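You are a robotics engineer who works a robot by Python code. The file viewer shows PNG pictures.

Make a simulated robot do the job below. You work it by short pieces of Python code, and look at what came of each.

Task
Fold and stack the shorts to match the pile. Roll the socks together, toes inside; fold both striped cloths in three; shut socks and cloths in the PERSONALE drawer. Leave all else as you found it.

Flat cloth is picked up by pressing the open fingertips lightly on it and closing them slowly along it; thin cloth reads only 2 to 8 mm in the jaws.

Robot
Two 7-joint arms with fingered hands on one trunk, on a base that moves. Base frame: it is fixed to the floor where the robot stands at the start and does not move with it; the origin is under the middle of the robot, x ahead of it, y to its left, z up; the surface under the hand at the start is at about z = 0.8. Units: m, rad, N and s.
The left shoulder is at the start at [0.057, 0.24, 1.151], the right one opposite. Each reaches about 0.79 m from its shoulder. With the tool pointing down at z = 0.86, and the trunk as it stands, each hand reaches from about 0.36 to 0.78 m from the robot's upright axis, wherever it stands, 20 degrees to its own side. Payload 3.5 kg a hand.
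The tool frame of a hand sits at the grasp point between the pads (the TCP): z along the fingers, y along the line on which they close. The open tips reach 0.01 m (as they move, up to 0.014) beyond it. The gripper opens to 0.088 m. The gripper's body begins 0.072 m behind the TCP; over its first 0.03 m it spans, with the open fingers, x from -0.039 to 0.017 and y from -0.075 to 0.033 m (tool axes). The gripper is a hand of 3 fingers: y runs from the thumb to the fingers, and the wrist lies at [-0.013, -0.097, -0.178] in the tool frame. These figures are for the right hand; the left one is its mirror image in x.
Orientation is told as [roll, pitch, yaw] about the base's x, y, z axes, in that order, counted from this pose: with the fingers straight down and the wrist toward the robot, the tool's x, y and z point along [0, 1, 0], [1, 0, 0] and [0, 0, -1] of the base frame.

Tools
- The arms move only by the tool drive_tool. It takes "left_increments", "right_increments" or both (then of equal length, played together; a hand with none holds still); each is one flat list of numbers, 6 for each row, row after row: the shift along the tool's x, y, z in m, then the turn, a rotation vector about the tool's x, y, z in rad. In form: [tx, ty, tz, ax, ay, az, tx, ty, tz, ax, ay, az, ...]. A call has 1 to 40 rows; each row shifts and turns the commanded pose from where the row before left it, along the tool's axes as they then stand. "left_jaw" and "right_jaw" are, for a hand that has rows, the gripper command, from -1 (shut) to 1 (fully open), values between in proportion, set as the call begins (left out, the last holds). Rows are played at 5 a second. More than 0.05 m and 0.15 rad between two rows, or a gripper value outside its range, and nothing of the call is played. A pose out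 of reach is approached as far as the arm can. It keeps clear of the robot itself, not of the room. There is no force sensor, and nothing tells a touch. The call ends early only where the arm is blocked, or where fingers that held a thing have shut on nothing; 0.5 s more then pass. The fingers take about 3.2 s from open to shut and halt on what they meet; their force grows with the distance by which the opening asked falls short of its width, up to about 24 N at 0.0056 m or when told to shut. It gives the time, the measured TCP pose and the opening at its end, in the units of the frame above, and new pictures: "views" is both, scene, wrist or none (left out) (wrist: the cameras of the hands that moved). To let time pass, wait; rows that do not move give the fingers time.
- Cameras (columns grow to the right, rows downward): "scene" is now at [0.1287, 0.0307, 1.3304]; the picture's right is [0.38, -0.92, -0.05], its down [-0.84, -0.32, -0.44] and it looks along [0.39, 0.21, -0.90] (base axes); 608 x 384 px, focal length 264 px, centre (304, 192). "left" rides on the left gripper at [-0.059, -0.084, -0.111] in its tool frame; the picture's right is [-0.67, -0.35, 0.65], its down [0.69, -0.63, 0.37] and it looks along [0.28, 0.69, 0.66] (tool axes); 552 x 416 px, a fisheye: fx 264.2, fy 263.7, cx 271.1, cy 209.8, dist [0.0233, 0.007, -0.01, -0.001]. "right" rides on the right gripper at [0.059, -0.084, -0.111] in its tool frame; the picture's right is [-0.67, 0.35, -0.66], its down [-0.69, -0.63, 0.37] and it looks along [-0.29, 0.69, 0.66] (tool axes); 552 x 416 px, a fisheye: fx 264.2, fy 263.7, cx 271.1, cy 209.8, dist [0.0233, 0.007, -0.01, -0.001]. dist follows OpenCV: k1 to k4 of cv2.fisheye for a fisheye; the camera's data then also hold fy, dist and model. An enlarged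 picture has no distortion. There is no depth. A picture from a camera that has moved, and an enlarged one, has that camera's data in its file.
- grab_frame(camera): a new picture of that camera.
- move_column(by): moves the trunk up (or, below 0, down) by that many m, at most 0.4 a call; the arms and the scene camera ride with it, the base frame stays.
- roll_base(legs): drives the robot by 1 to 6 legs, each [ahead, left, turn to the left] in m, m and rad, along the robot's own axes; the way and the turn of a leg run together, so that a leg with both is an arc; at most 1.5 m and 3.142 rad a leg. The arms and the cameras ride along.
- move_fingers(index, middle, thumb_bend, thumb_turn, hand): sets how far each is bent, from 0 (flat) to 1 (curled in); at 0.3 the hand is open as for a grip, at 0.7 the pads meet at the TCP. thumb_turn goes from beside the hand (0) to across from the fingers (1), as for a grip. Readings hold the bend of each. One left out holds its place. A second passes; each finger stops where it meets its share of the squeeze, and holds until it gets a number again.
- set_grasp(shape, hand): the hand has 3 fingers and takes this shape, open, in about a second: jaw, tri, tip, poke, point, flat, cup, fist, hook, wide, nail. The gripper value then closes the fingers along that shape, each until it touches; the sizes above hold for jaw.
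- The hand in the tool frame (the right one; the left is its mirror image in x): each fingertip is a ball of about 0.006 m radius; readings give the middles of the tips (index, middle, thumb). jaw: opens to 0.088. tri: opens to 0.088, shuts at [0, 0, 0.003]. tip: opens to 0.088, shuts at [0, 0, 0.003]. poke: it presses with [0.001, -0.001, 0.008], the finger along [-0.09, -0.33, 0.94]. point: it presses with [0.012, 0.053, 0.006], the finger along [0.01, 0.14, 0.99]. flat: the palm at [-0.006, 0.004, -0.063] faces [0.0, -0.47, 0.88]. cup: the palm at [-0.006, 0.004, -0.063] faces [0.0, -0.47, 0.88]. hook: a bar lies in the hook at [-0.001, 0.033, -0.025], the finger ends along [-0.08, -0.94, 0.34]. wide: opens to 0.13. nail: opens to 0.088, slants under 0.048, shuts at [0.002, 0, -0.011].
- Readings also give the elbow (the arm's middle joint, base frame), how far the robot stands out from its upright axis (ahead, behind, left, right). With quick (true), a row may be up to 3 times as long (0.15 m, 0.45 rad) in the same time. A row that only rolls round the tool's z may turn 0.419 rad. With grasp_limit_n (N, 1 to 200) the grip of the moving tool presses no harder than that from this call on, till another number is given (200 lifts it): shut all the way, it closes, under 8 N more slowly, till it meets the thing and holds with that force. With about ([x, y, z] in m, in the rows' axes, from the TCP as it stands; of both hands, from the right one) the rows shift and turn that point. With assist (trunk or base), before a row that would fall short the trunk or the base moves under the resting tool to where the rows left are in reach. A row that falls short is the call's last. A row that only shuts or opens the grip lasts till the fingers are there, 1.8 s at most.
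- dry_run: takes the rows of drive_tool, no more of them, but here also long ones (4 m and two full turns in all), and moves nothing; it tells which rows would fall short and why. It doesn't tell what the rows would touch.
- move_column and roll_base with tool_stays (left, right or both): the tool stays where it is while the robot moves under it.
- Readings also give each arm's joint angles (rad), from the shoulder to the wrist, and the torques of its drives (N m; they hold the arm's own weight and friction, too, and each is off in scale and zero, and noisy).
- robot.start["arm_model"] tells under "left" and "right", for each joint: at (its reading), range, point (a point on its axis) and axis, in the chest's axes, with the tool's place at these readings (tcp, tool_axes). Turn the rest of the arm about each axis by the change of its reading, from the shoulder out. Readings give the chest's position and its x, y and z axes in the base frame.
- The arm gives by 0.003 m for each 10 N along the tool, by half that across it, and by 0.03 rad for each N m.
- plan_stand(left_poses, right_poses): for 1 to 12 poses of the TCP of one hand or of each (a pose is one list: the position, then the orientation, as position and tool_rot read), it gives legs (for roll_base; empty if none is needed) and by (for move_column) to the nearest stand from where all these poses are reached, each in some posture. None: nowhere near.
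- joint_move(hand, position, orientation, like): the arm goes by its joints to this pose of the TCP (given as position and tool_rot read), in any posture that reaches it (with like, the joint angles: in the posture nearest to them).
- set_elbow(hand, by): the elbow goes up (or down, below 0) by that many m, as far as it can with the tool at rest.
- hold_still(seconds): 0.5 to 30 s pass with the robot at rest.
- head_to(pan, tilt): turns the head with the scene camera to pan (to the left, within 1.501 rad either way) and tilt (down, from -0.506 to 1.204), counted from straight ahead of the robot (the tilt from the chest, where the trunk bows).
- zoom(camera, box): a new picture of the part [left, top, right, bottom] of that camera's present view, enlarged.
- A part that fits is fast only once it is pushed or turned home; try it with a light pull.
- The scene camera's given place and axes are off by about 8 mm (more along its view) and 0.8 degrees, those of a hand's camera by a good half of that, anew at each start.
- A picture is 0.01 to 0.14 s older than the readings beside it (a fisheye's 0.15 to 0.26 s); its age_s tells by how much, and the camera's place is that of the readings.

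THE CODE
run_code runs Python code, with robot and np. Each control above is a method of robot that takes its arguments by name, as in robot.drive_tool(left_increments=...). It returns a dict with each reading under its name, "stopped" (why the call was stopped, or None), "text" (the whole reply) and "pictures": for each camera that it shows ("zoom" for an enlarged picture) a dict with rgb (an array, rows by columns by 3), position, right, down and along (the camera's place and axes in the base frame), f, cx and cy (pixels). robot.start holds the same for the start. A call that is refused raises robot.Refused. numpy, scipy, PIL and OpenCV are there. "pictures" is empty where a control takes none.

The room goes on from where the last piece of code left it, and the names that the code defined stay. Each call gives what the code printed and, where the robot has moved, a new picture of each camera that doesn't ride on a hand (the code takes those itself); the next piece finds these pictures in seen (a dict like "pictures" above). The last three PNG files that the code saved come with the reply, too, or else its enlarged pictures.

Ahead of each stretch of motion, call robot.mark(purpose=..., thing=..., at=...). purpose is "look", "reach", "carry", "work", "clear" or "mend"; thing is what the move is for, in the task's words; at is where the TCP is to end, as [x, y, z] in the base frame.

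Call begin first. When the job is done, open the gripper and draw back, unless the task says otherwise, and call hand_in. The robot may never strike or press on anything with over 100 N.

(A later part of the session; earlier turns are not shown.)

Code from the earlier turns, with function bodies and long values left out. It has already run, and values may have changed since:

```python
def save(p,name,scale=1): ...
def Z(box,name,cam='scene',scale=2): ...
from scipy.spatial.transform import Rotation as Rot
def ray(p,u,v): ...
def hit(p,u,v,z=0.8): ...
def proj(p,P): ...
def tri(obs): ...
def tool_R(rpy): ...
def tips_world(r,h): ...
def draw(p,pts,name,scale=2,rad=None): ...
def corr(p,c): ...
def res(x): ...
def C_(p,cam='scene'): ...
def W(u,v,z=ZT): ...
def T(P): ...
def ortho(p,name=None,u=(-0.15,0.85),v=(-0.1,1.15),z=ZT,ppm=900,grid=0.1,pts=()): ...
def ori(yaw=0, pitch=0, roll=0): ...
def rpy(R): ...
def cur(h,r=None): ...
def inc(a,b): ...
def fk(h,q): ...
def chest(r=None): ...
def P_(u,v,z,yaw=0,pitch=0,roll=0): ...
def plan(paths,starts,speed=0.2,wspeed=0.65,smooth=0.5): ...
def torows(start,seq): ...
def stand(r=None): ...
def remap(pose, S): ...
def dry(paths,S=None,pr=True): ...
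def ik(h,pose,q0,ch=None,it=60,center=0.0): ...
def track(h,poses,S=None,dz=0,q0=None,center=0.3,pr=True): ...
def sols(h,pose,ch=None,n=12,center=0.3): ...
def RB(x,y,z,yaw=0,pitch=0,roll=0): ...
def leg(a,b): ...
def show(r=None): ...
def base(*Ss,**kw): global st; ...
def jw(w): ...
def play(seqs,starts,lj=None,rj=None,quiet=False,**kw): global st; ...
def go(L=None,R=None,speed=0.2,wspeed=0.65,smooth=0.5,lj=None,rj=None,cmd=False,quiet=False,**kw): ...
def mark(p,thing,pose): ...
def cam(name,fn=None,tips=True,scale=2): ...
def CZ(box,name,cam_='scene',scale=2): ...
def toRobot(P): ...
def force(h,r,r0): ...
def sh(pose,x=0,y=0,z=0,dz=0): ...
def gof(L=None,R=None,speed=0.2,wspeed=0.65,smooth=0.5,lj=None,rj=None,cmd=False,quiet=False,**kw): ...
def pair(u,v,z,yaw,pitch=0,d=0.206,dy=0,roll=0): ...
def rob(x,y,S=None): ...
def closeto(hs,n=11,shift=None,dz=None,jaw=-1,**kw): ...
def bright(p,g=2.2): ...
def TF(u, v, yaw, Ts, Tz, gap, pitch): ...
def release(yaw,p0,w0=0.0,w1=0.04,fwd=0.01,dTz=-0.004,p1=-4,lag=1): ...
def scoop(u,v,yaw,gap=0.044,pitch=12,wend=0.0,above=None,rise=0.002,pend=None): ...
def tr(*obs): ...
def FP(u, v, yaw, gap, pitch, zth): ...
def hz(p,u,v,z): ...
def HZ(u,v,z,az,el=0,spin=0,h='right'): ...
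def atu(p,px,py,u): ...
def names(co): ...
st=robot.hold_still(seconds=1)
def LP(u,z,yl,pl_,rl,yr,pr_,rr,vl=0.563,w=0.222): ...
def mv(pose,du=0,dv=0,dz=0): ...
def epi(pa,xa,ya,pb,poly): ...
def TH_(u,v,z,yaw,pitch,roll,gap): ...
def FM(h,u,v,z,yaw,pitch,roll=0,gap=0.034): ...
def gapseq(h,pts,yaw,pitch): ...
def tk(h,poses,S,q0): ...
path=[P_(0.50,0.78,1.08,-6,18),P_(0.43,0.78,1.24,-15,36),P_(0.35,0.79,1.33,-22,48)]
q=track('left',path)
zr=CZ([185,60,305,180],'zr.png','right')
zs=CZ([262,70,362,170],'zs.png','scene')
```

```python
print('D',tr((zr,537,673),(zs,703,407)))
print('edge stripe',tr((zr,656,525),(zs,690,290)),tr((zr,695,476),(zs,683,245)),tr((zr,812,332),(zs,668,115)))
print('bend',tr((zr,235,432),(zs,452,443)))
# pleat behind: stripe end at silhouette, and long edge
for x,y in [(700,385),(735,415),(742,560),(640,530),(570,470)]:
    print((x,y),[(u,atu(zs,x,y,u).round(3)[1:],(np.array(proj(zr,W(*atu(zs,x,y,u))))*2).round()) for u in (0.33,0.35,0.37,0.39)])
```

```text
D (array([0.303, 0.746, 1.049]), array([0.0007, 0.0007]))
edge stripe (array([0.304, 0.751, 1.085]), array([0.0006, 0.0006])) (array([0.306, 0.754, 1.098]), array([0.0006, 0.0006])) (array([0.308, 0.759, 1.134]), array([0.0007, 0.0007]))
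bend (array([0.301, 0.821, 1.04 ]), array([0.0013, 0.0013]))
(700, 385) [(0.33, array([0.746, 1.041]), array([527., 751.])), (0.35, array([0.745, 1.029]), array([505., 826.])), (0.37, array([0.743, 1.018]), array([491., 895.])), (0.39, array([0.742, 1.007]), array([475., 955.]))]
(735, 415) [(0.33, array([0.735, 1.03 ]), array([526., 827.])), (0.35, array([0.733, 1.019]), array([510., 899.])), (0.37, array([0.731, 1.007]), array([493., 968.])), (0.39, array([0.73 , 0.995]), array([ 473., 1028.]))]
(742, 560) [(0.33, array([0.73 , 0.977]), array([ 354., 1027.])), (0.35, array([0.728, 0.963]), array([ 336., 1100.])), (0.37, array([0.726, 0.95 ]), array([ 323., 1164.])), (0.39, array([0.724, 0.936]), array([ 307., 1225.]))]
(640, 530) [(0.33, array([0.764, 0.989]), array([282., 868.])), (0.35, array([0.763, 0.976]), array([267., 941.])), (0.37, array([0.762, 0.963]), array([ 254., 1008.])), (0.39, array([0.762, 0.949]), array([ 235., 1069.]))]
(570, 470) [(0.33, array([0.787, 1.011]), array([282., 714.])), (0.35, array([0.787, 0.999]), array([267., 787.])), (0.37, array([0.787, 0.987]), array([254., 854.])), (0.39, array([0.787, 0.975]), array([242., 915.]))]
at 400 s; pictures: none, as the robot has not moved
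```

```python
G0=HZ(0.283,0.712,1.066,70,0,0)
mark('reach','red striped cloth: second corner',HZ(0.298,0.763,1.066,70))
mid=HZ(0.20,0.63,1.03,50,-12,-40)
print([ (Rot.from_matrix(cur('right')[1].T@p[1]).magnitude()) for p in (mid,G0)])
track('right',[G0])
gof(None,[G0],speed=0.2,wspeed=0.7,rj=jw(0.03),smooth=0.6,grasp_limit_n=8)
zr=CZ([170,150,350,330],'zr.png','right')
zs=CZ([272,60,392,160],'zs.png','scene')
```

```text
[0.9441525832625788, 1.57588618886566]
r [ 0.79  0.36 -0.19  1.51  0.97 -0.57  1.44] err 0.000 0.000 elbow [0.09 0.23 0.95] wrist [0.3  0.4  1.05]
l [0.3501 0.7928 1.3293] ypr [-21.6  48.   -0.1] w 0.0 q [ 1.89  0.57 -0.95  0.95  1.03 -0.79  0.86]
r [0.2827 0.7119 1.066 ] ypr [-20.1  -0.   89.8] w 0.029 q [ 0.98  0.77 -0.74  1.55  0.21 -0.29  2.6 ]
stand [-0.388  0.788  0.502] chest [-0.376  0.786  1.155] t 403.2 stopped None
err {'r': array([-0.3, -0.1,  0. ])}
at 403 s; pictures: scene, zr.png, zs.png
```

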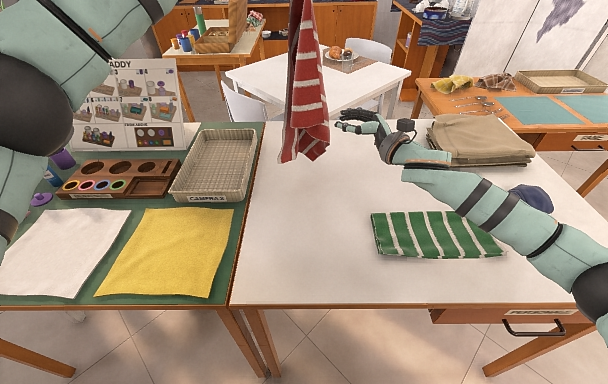

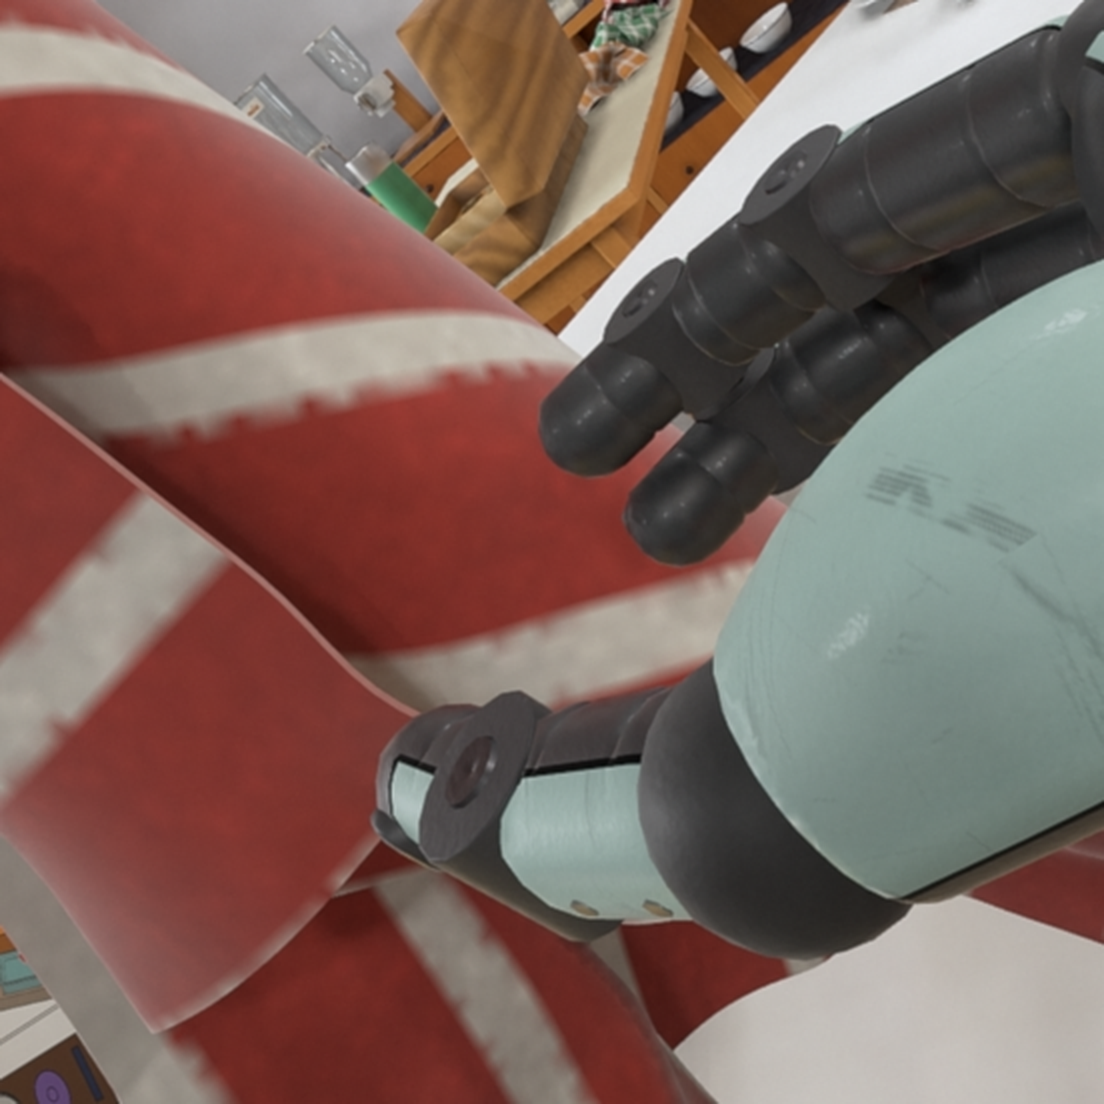

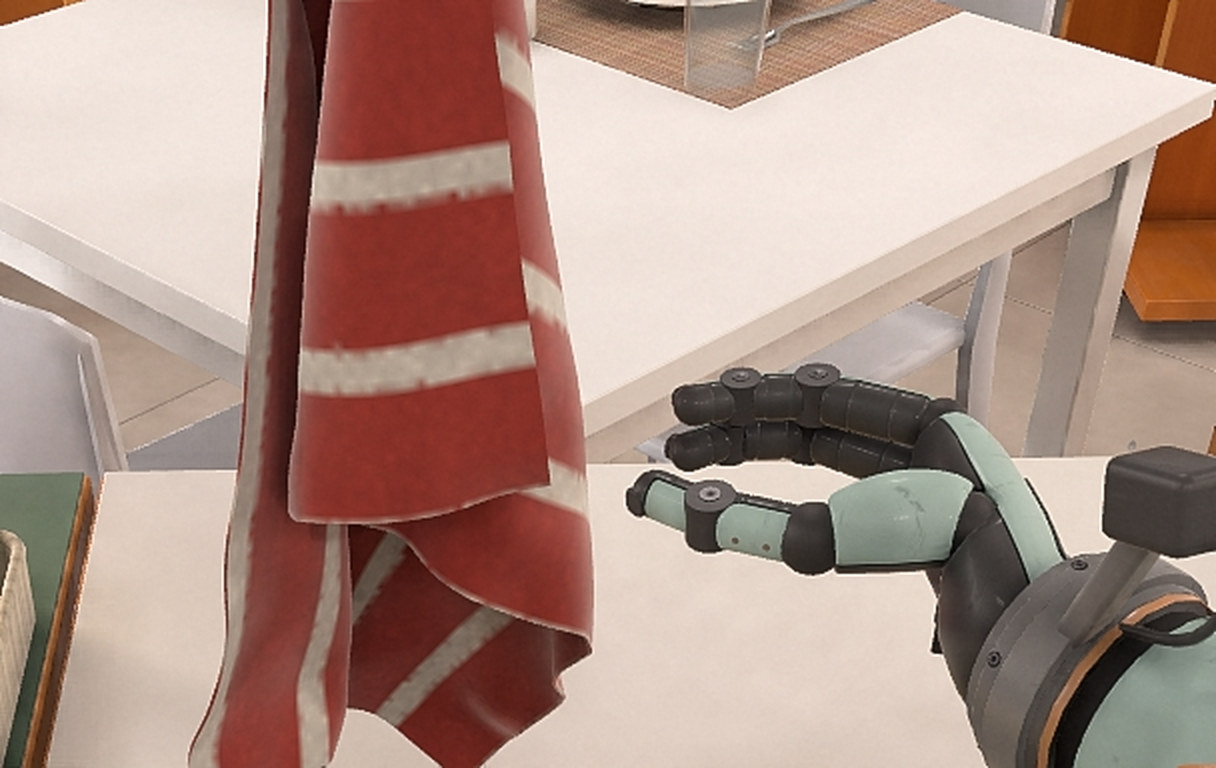

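```python
print(tr((zr,228,553),(zs,535,365)),tr((zr,143,490),(zs,529,321)))
print('corner',atu(zs,549,485,0.303))
for x,y in [(522,258),(545,275),(565,298),(553,460),(580,478),(525,493)]:
    print((x,y),[(u,atu(zs,x,y,u).round(3)[1:],(np.array(proj(zr,W(*atu(zs,x,y,u))))*2).round()) for u in (0.32,0.33,0.34,0.35)])
print([T(x).round(4) for x in tips_world(st,'right')])
```

```text
(array([0.306, 0.753, 1.084]), array([0.0002, 0.0002])) (array([0.307, 0.755, 1.097]), array([0., 0.]))
corner [0.303 0.748 1.048]
(522, 258) [(0.32, array([0.757, 1.109]), array([ 96., 376.])), (0.33, array([0.756, 1.105]), array([157., 356.])), (0.34, array([0.756, 1.1  ]), array([213., 346.])), (0.35, array([0.755, 1.096]), array([263., 329.]))]
(545, 275) [(0.32, array([0.75 , 1.104]), array([162., 372.])), (0.33, array([0.749, 1.1  ]), array([220., 352.])), (0.34, array([0.749, 1.095]), array([273., 343.])), (0.35, array([0.748, 1.09 ]), array([326., 331.]))]
(565, 298) [(0.32, array([0.744, 1.097]), array([236., 384.])), (0.33, array([0.743, 1.093]), array([291., 363.])), (0.34, array([0.743, 1.088]), array([340., 354.])), (0.35, array([0.742, 1.083]), array([389., 341.]))]
(553, 460) [(0.32, array([0.746, 1.047]), array([508., 650.])), (0.33, array([0.745, 1.041]), array([555., 627.])), (0.34, array([0.744, 1.035]), array([598., 606.])), (0.35, array([0.744, 1.03 ]), array([627., 587.]))]
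(580, 478) [(0.32, array([0.737, 1.04 ]), array([593., 651.])), (0.33, array([0.736, 1.035]), array([632., 623.])), (0.34, array([0.736, 1.029]), array([666., 606.])), (0.35, array([0.735, 1.023]), array([702., 587.]))]
(525, 493) [(0.32, array([0.754, 1.035]), array([527., 733.])), (0.33, array([0.753, 1.03 ]), array([567., 702.])), (0.34, array([0.753, 1.024]), array([603., 682.])), (0.35, array([0.752, 1.018]), array([640., 660.]))]
[array([0.3038, 0.7079, 1.0708]), array([0.3039, 0.7067, 1.0561]), array([0.2638, 0.7218, 1.0656])]
at 403 s; pictures: none, as the robot has not moved
```

```python
G1=HZ(0.2945,0.742,1.066,72); G2=HZ(0.295,0.769,1.066,74)
gof(None,[G1,G2],speed=0.07,cmd=True,smooth=0.3,quiet=True)
zr0=CZ([170,150,350,330],'zr0.png','right')
closeto(['right'],n=7,shift={'right':0.006},grasp_limit_n=8)
zr=CZ([170,150,350,330],'zr.png','right')
zs=CZ([272,60,392,160],'zs.png','scene')
```

```text
l [0.3501 0.7929 1.3293] ypr [-21.5  48.   -0.1] w 0.0 q [ 1.89  0.57 -0.95  0.95  1.03 -0.79  0.86]
r [0.3006 0.7682 1.0663] ypr [-16.2  -0.2  90.1] w 0.0 q [ 1.09  0.64 -0.82  1.37  0.23 -0.21  2.54]
stand [-0.388  0.788  0.502] chest [-0.376  0.786  1.155] t 407.1 stopped None
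err {'r': array([-0.2,  0.9,  0.3])}
at 408 s; pictures: scene, zr0.png, zr.png, zs.png
```

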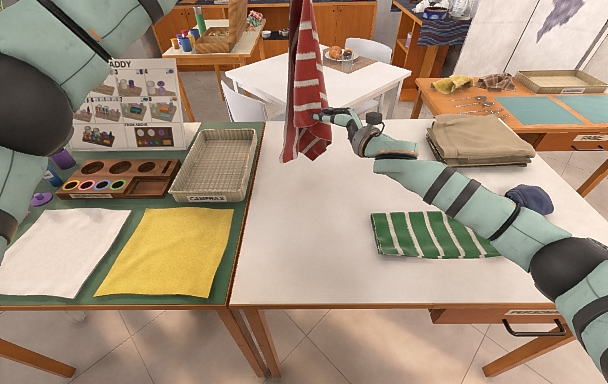

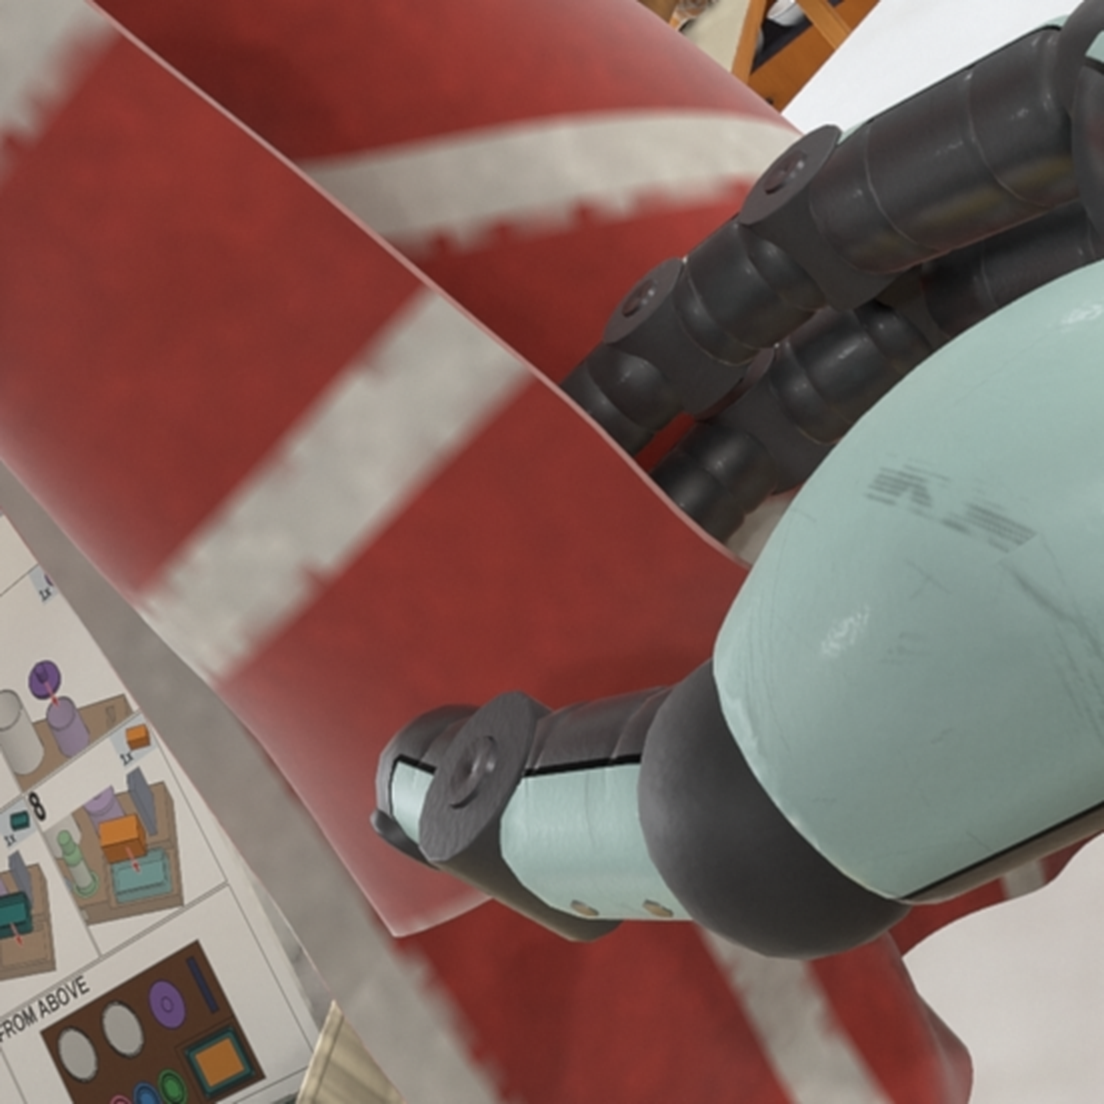

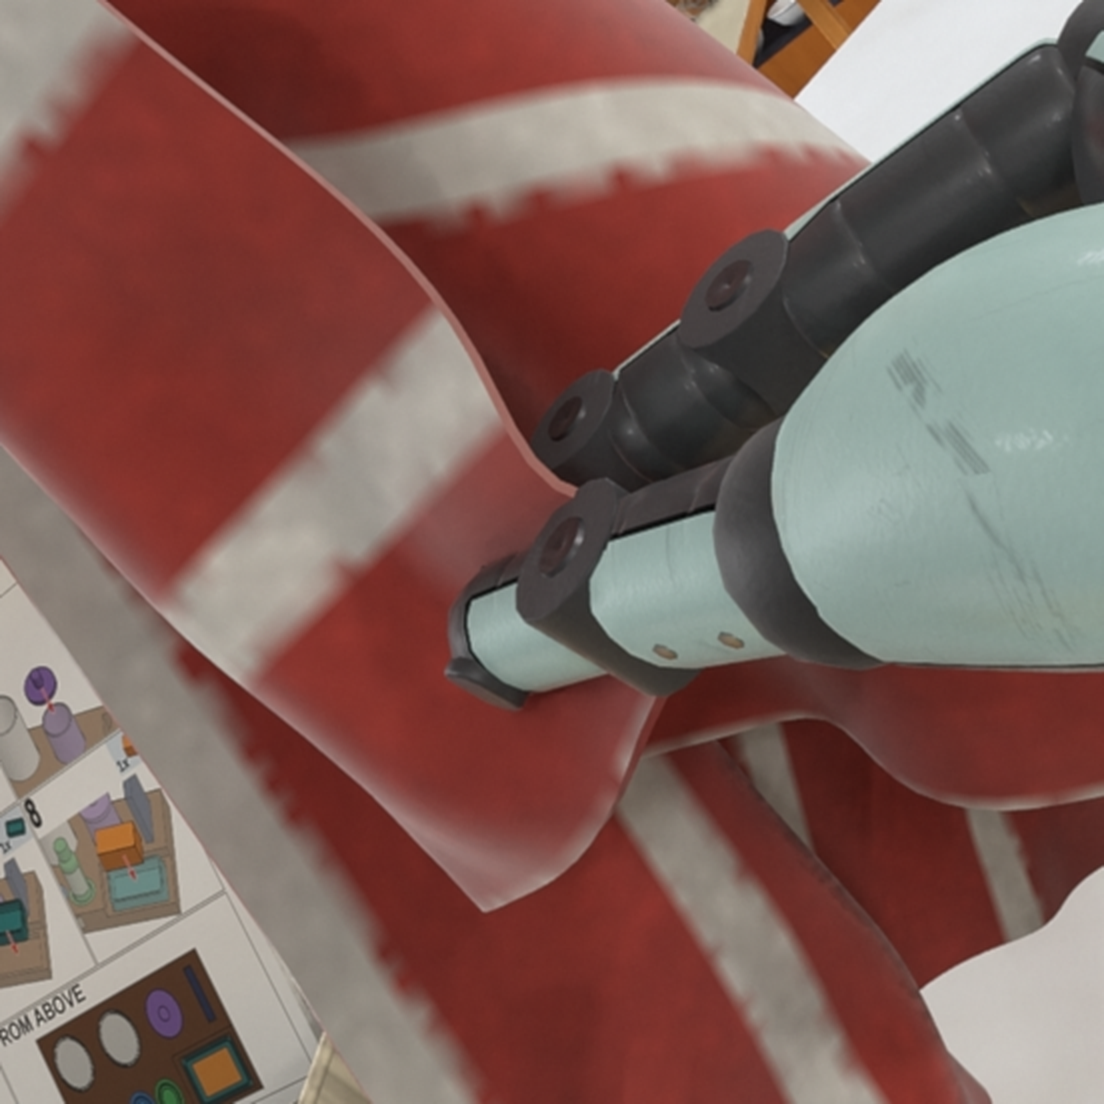

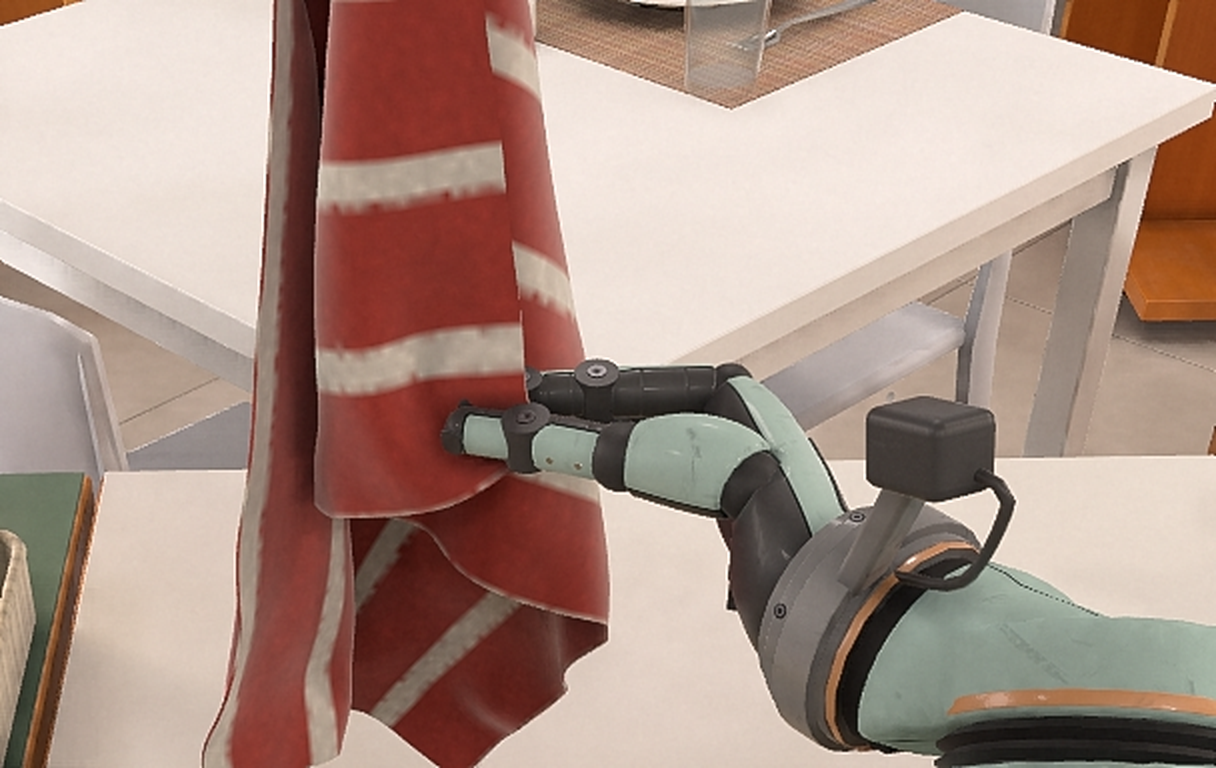

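```python
L=[P_(0.25,0.86,1.32,-14,42),P_(0.08,0.926,1.25,-5,22)]
R=[P_(0.23,0.675,1.17,-6,18,48),P_(0.08,0.666,1.25,5,22,0)]
track('left',L); track('right',R)
seq=plan({'left':L,'right':R},{h:cur(h) for h in('left','right')},0.2,0.65,0.7)
print(np.round([np.linalg.norm(a[0]-b[0]) for a,b in zip(seq['left'],seq['right'])],3))
mark('work','red striped cloth: spread',R[-1])
gof(L,R,speed=0.18,smooth=0.8)
pl=cam('left','l.png'); ps=cam('scene','s.png')
```

```text
l [ 1.68  0.78 -0.67  1.57  1.08 -1.45  1.21] err 0.000 0.000 elbow [-0.04  0.86  1.22] wrist [0.13 0.7  1.39]
l [ 2.01  1.31 -1.1   2.17  1.78 -1.74  1.82] err 0.000 0.000 elbow [-0.17  0.92  1.31] wrist [-0.02  0.69  1.38]
r [ 1.18  0.97 -0.53  1.77  1.29 -1.04  1.53] err 0.000 0.000 elbow [0.16 0.13 1.11] wrist [0.27 0.36 1.24]
r [ 2.07  1.26 -1.15  2.16  1.79 -1.77  1.89] err 0.000 0.000 elbow [0.12 0.11 1.32] wrist [0.08 0.39 1.38]
[0.266 0.26  0.25  0.24  0.234 0.231 0.232 0.232 0.233 0.233 0.235 0.239 0.247 0.253 0.258 0.26 ]
l [0.0794 0.9272 1.2496] ypr [-4.9 22.  -0.2] w 0.0 q [ 1.92  1.27 -0.97  2.17  1.8  -1.84  1.85]
r [0.0799 0.6668 1.2498] ypr [ 5.3 22.  -0.2] w 0.0 q [ 2.65  1.29 -1.86  2.17  1.72 -1.32  1.8 ]
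stand [-0.388  0.788  0.502] chest [-0.378  0.787  1.155] t 412.2 stopped None
err {'l': array([-0.6,  1.2, -0.4]), 'r': array([-0.1,  0.8, -0.2])}
at 413 s; pictures: scene, l.png, s.png
```

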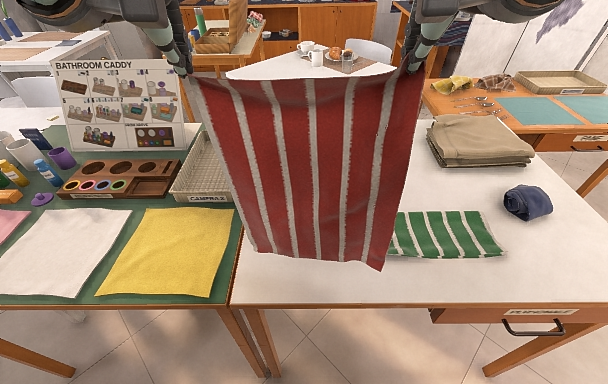

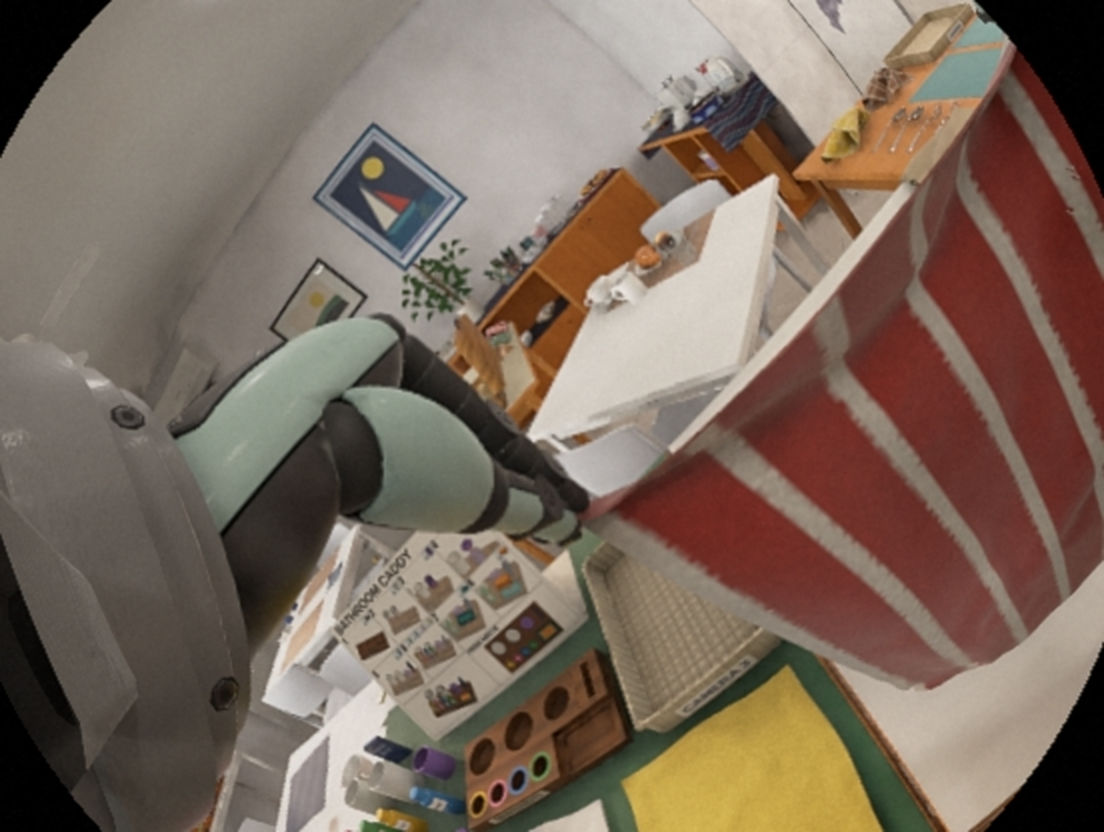

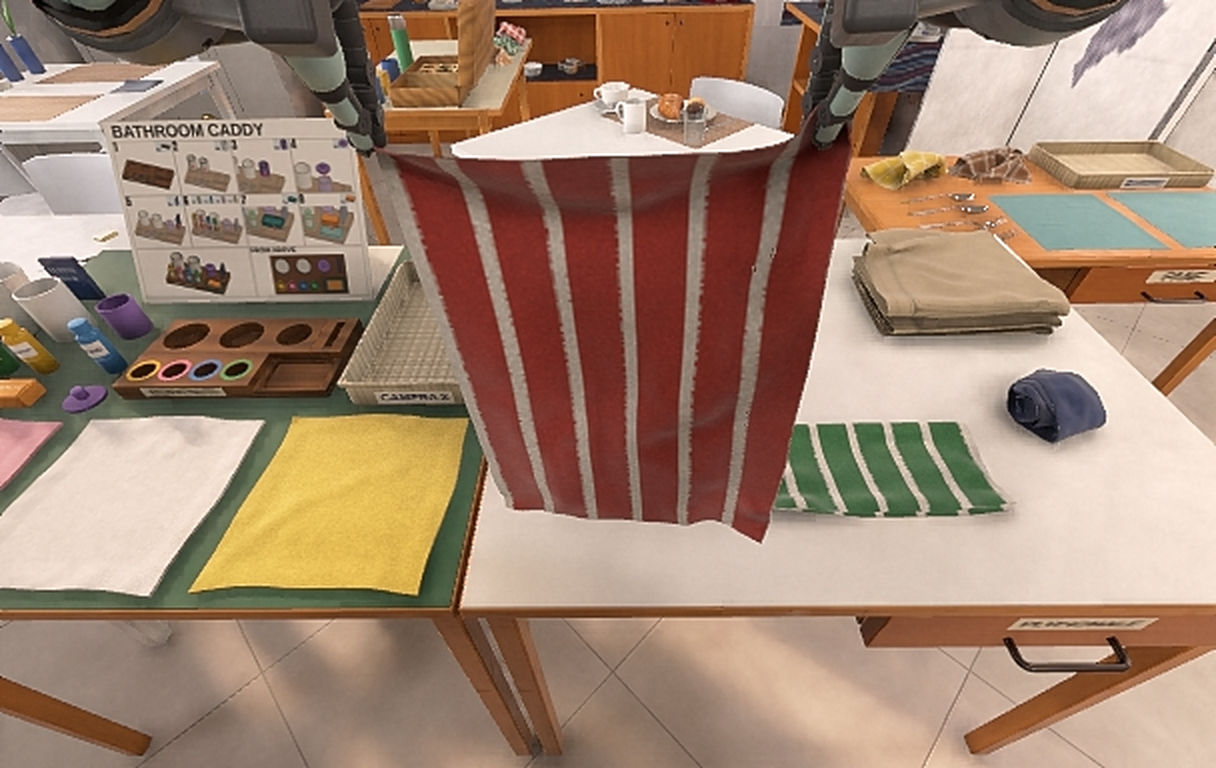

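```python
pr_=cam('right','r.png')
print('LB',tr((pl,925,688),(ps,513,508)))
zs=CZ([235,225,405,295],'zs.png','scene')
zl=CZ([255,225,325,295],'zl.png','left')
```

```text
LB (array([0.138, 0.91 , 0.781]), array([0.0106, 0.0106]))
at 418 s; pictures: r.png, zs.png, zl.png
```

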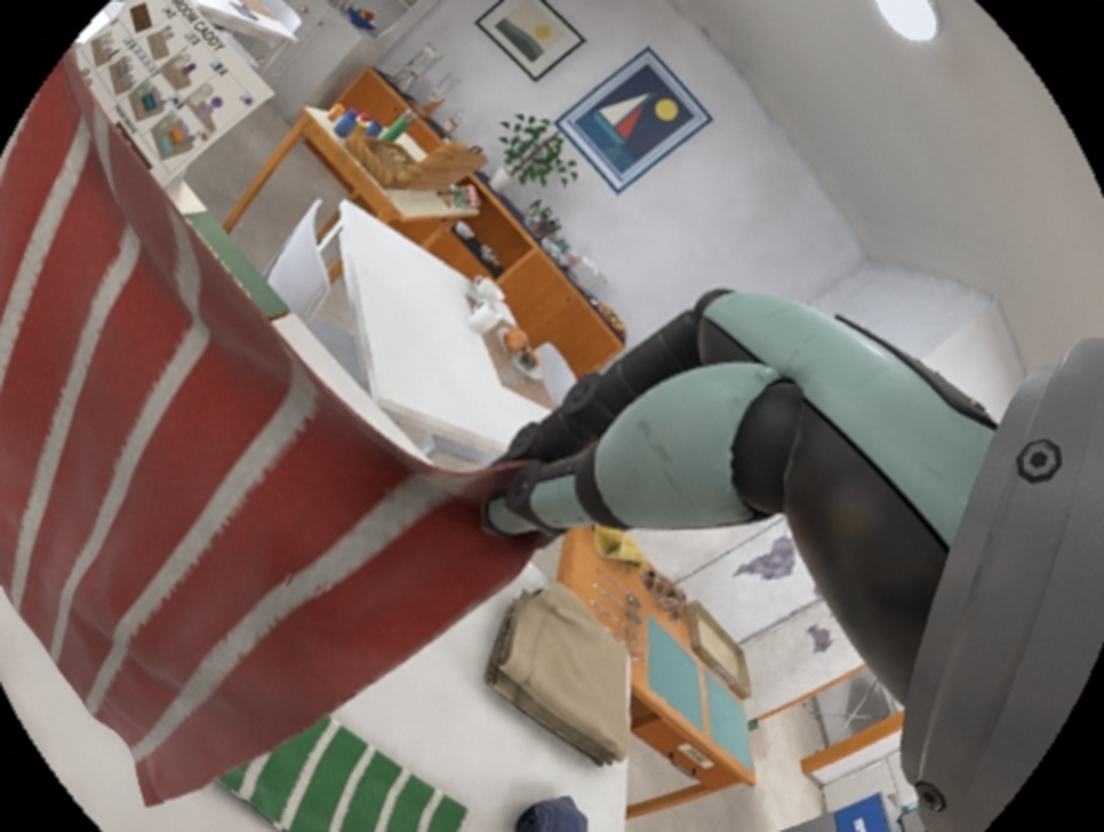

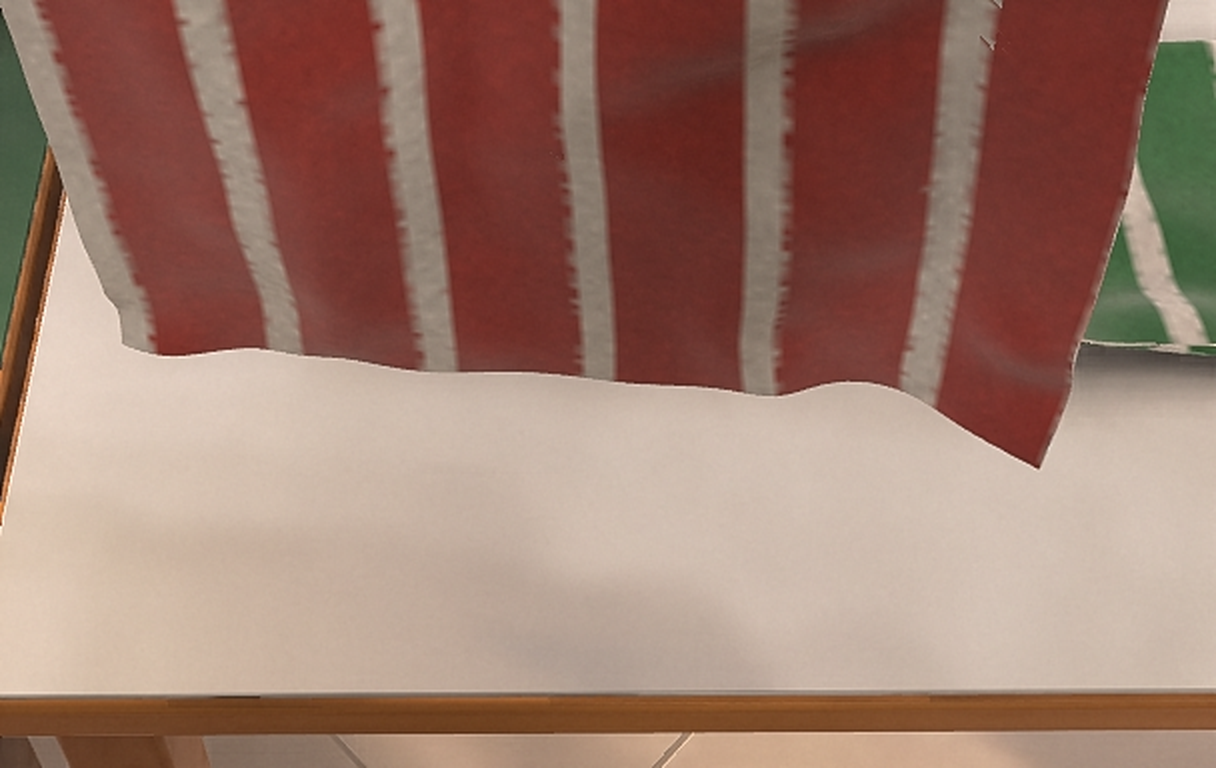

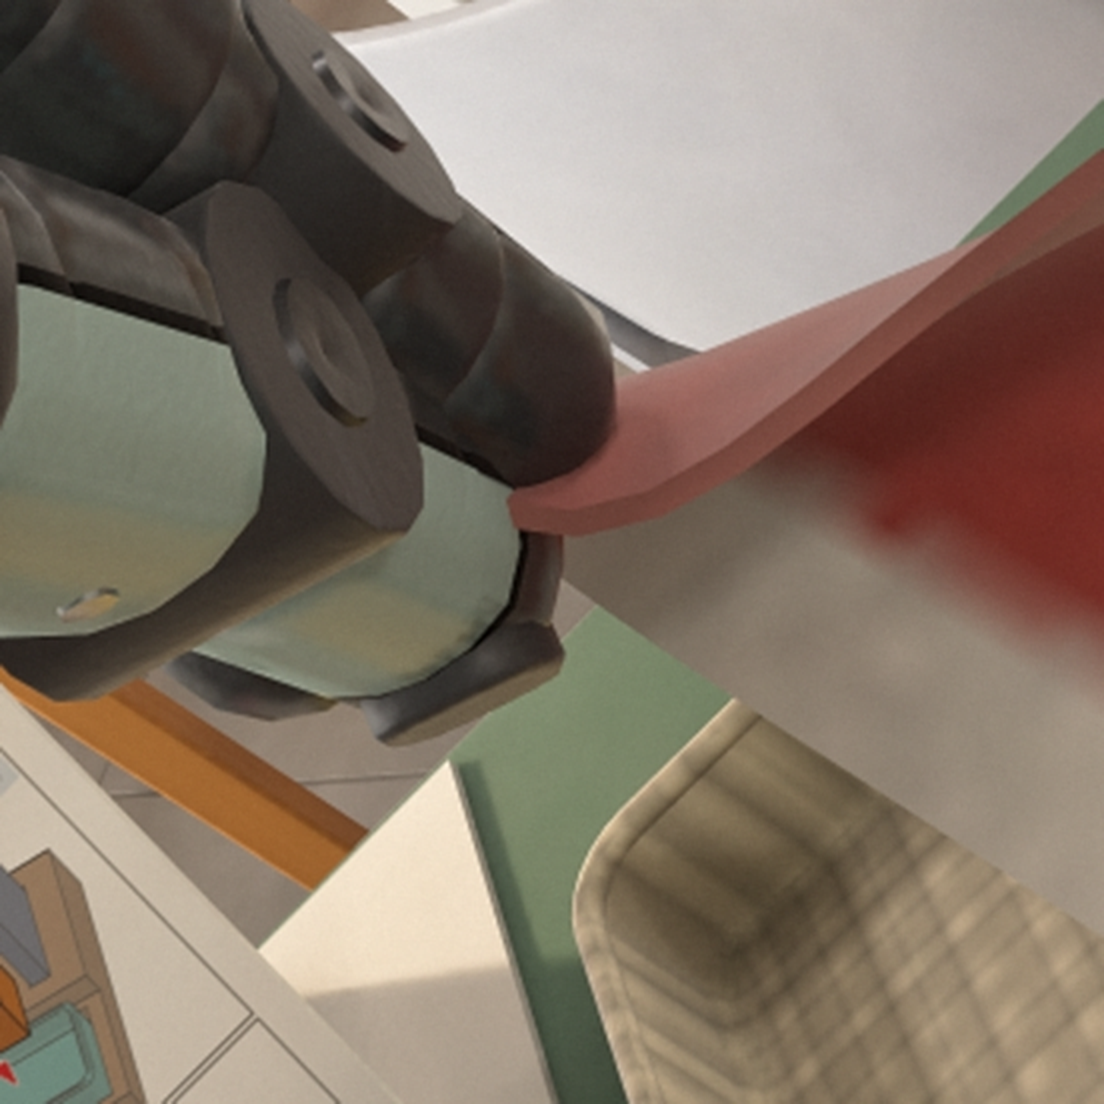

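```python
print([atu(zs,x,y,0.085) for x,y in [(125,345),(440,372),(600,380),(760,395)]])
def RP(u,z,pitch,vl=0.927,w=0.262,off=0.014,yaw=5):
    # both pinches on the held edge; left holds the very corner, right 0.018 below the edge
    a=np.radians(pitch)
    return P_(u-off*np.sin(a)*0.5,vl,z+off*np.cos(a)*0.5,-yaw,pitch),P_(u+off*np.sin(a)*0.5,vl-w,z-off*np.cos(a)*0.5,yaw,pitch)
way=[RP(-0.022,1.235,6),RP(-0.026,1.160,6),RP(0.035,1.150,14)]
L=[p[0] for p in way]; R=[p[1] for p in way]
track('left',L); track('right',R)
mark('work','red striped cloth: lay out',R[-1])
gof(L,R,speed=[0.11,0.11,0.09],smooth=0.7,cmd=True)
ps=cam('scene','s.png')
```

```text
[array([0.085, 0.911, 0.851]), array([0.085, 0.814, 0.835]), array([0.085, 0.764, 0.829]), array([0.085, 0.712, 0.82 ])]
l [ 2.29  1.39 -1.22  2.26  2.3  -1.86  1.92] err 0.000 0.000 elbow [-0.21  0.91  1.35] wrist [-0.07  0.67  1.41]
l [ 2.14  1.4  -1.24  2.46  2.08 -1.75  2.04] err 0.000 0.000 elbow [-0.2   0.93  1.33] wrist [-0.08  0.67  1.33]
l [ 1.94  1.35 -1.2   2.41  1.77 -1.72  2.  ] err 0.000 0.000 elbow [-0.18  0.93  1.3 ] wrist [-0.04  0.68  1.31]
r [ 2.31  1.33 -1.26  2.28  2.26 -1.84  2.  ] err 0.000 0.000 elbow [0.08 0.1  1.35] wrist [0.02 0.38 1.39]
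r [ 2.17  1.33 -1.31  2.48  2.04 -1.75  2.14] err 0.000 0.000 elbow [0.1  0.1  1.33] wrist [0.02 0.37 1.32]
r [ 1.96  1.28 -1.26  2.41  1.73 -1.75  2.1 ] err 0.000 0.000 elbow [0.12 0.11 1.3 ] wrist [0.06 0.39 1.29]
l [0.0325 0.9284 1.157 ] ypr [-5.  13.9  0.2] w 0.0 q [ 1.85  1.32 -1.08  2.41  1.81 -1.82  2.03]
r [0.0363 0.6649 1.1426] ypr [ 5.5 14.1 -0.5] w 0.0 q [ 2.43  1.3  -1.79  2.43  1.62 -1.41  2.06]
stand [-0.388  0.788  0.502] chest [-0.378  0.787  1.156] t 422.1 stopped None
err {'l': array([-0.8,  1.4,  0.2]), 'r': array([-0.4, -0.1, -0.6])}
at 422 s; pictures: scene, s.png
```

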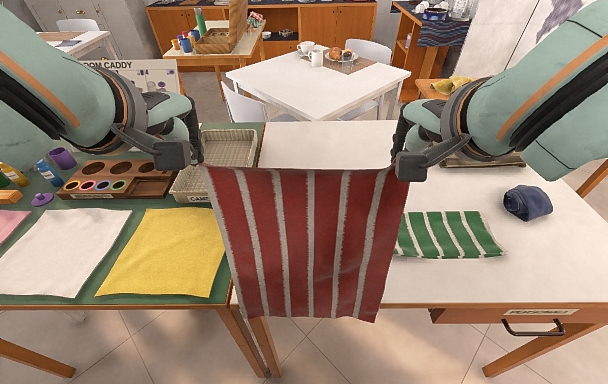

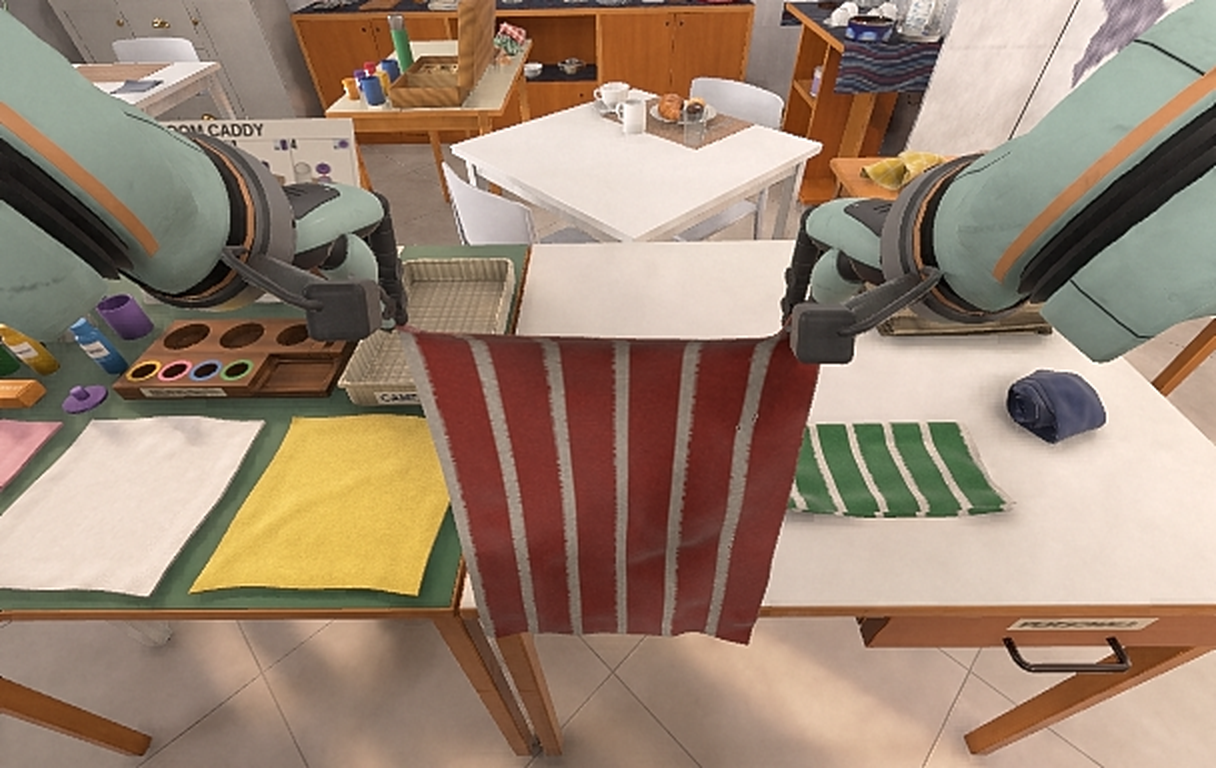

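```python
way=[RP(0.13,1.12,22),RP(0.22,1.045,30),RP(0.295,0.955,36)]
L=[p[0] for p in way]; R=[p[1] for p in way]
mark('work','red striped cloth: lay out',R[-1])
gof(L,R,speed=0.14,smooth=0.7,cmd=True)
ps=cam('scene','s.png'); zs=CZ([225,255,395,335],'zs.png','scene'); pl=cam('left','l.png')
```

```text
l [0.2906 0.9281 0.9603] ypr [-5.  35.9 -0.2] w 0.0 q [ 1.24  0.86 -1.2   1.61  0.34 -1.05  1.78]
r [0.2992 0.6655 0.9496] ypr [ 5.4 35.9 -0.5] w 0.0 q [ 1.66  0.82 -1.83  1.56  0.35 -1.04  2.31]
stand [-0.388  0.788  0.502] chest [-0.377  0.787  1.155] t 426.1 stopped None
err {'l': array([-0.3,  1.1, -0.4]), 'r': array([0.1, 0.5, 0.3])}
at 428 s; pictures: scene, s.png, zs.png, l.png
```

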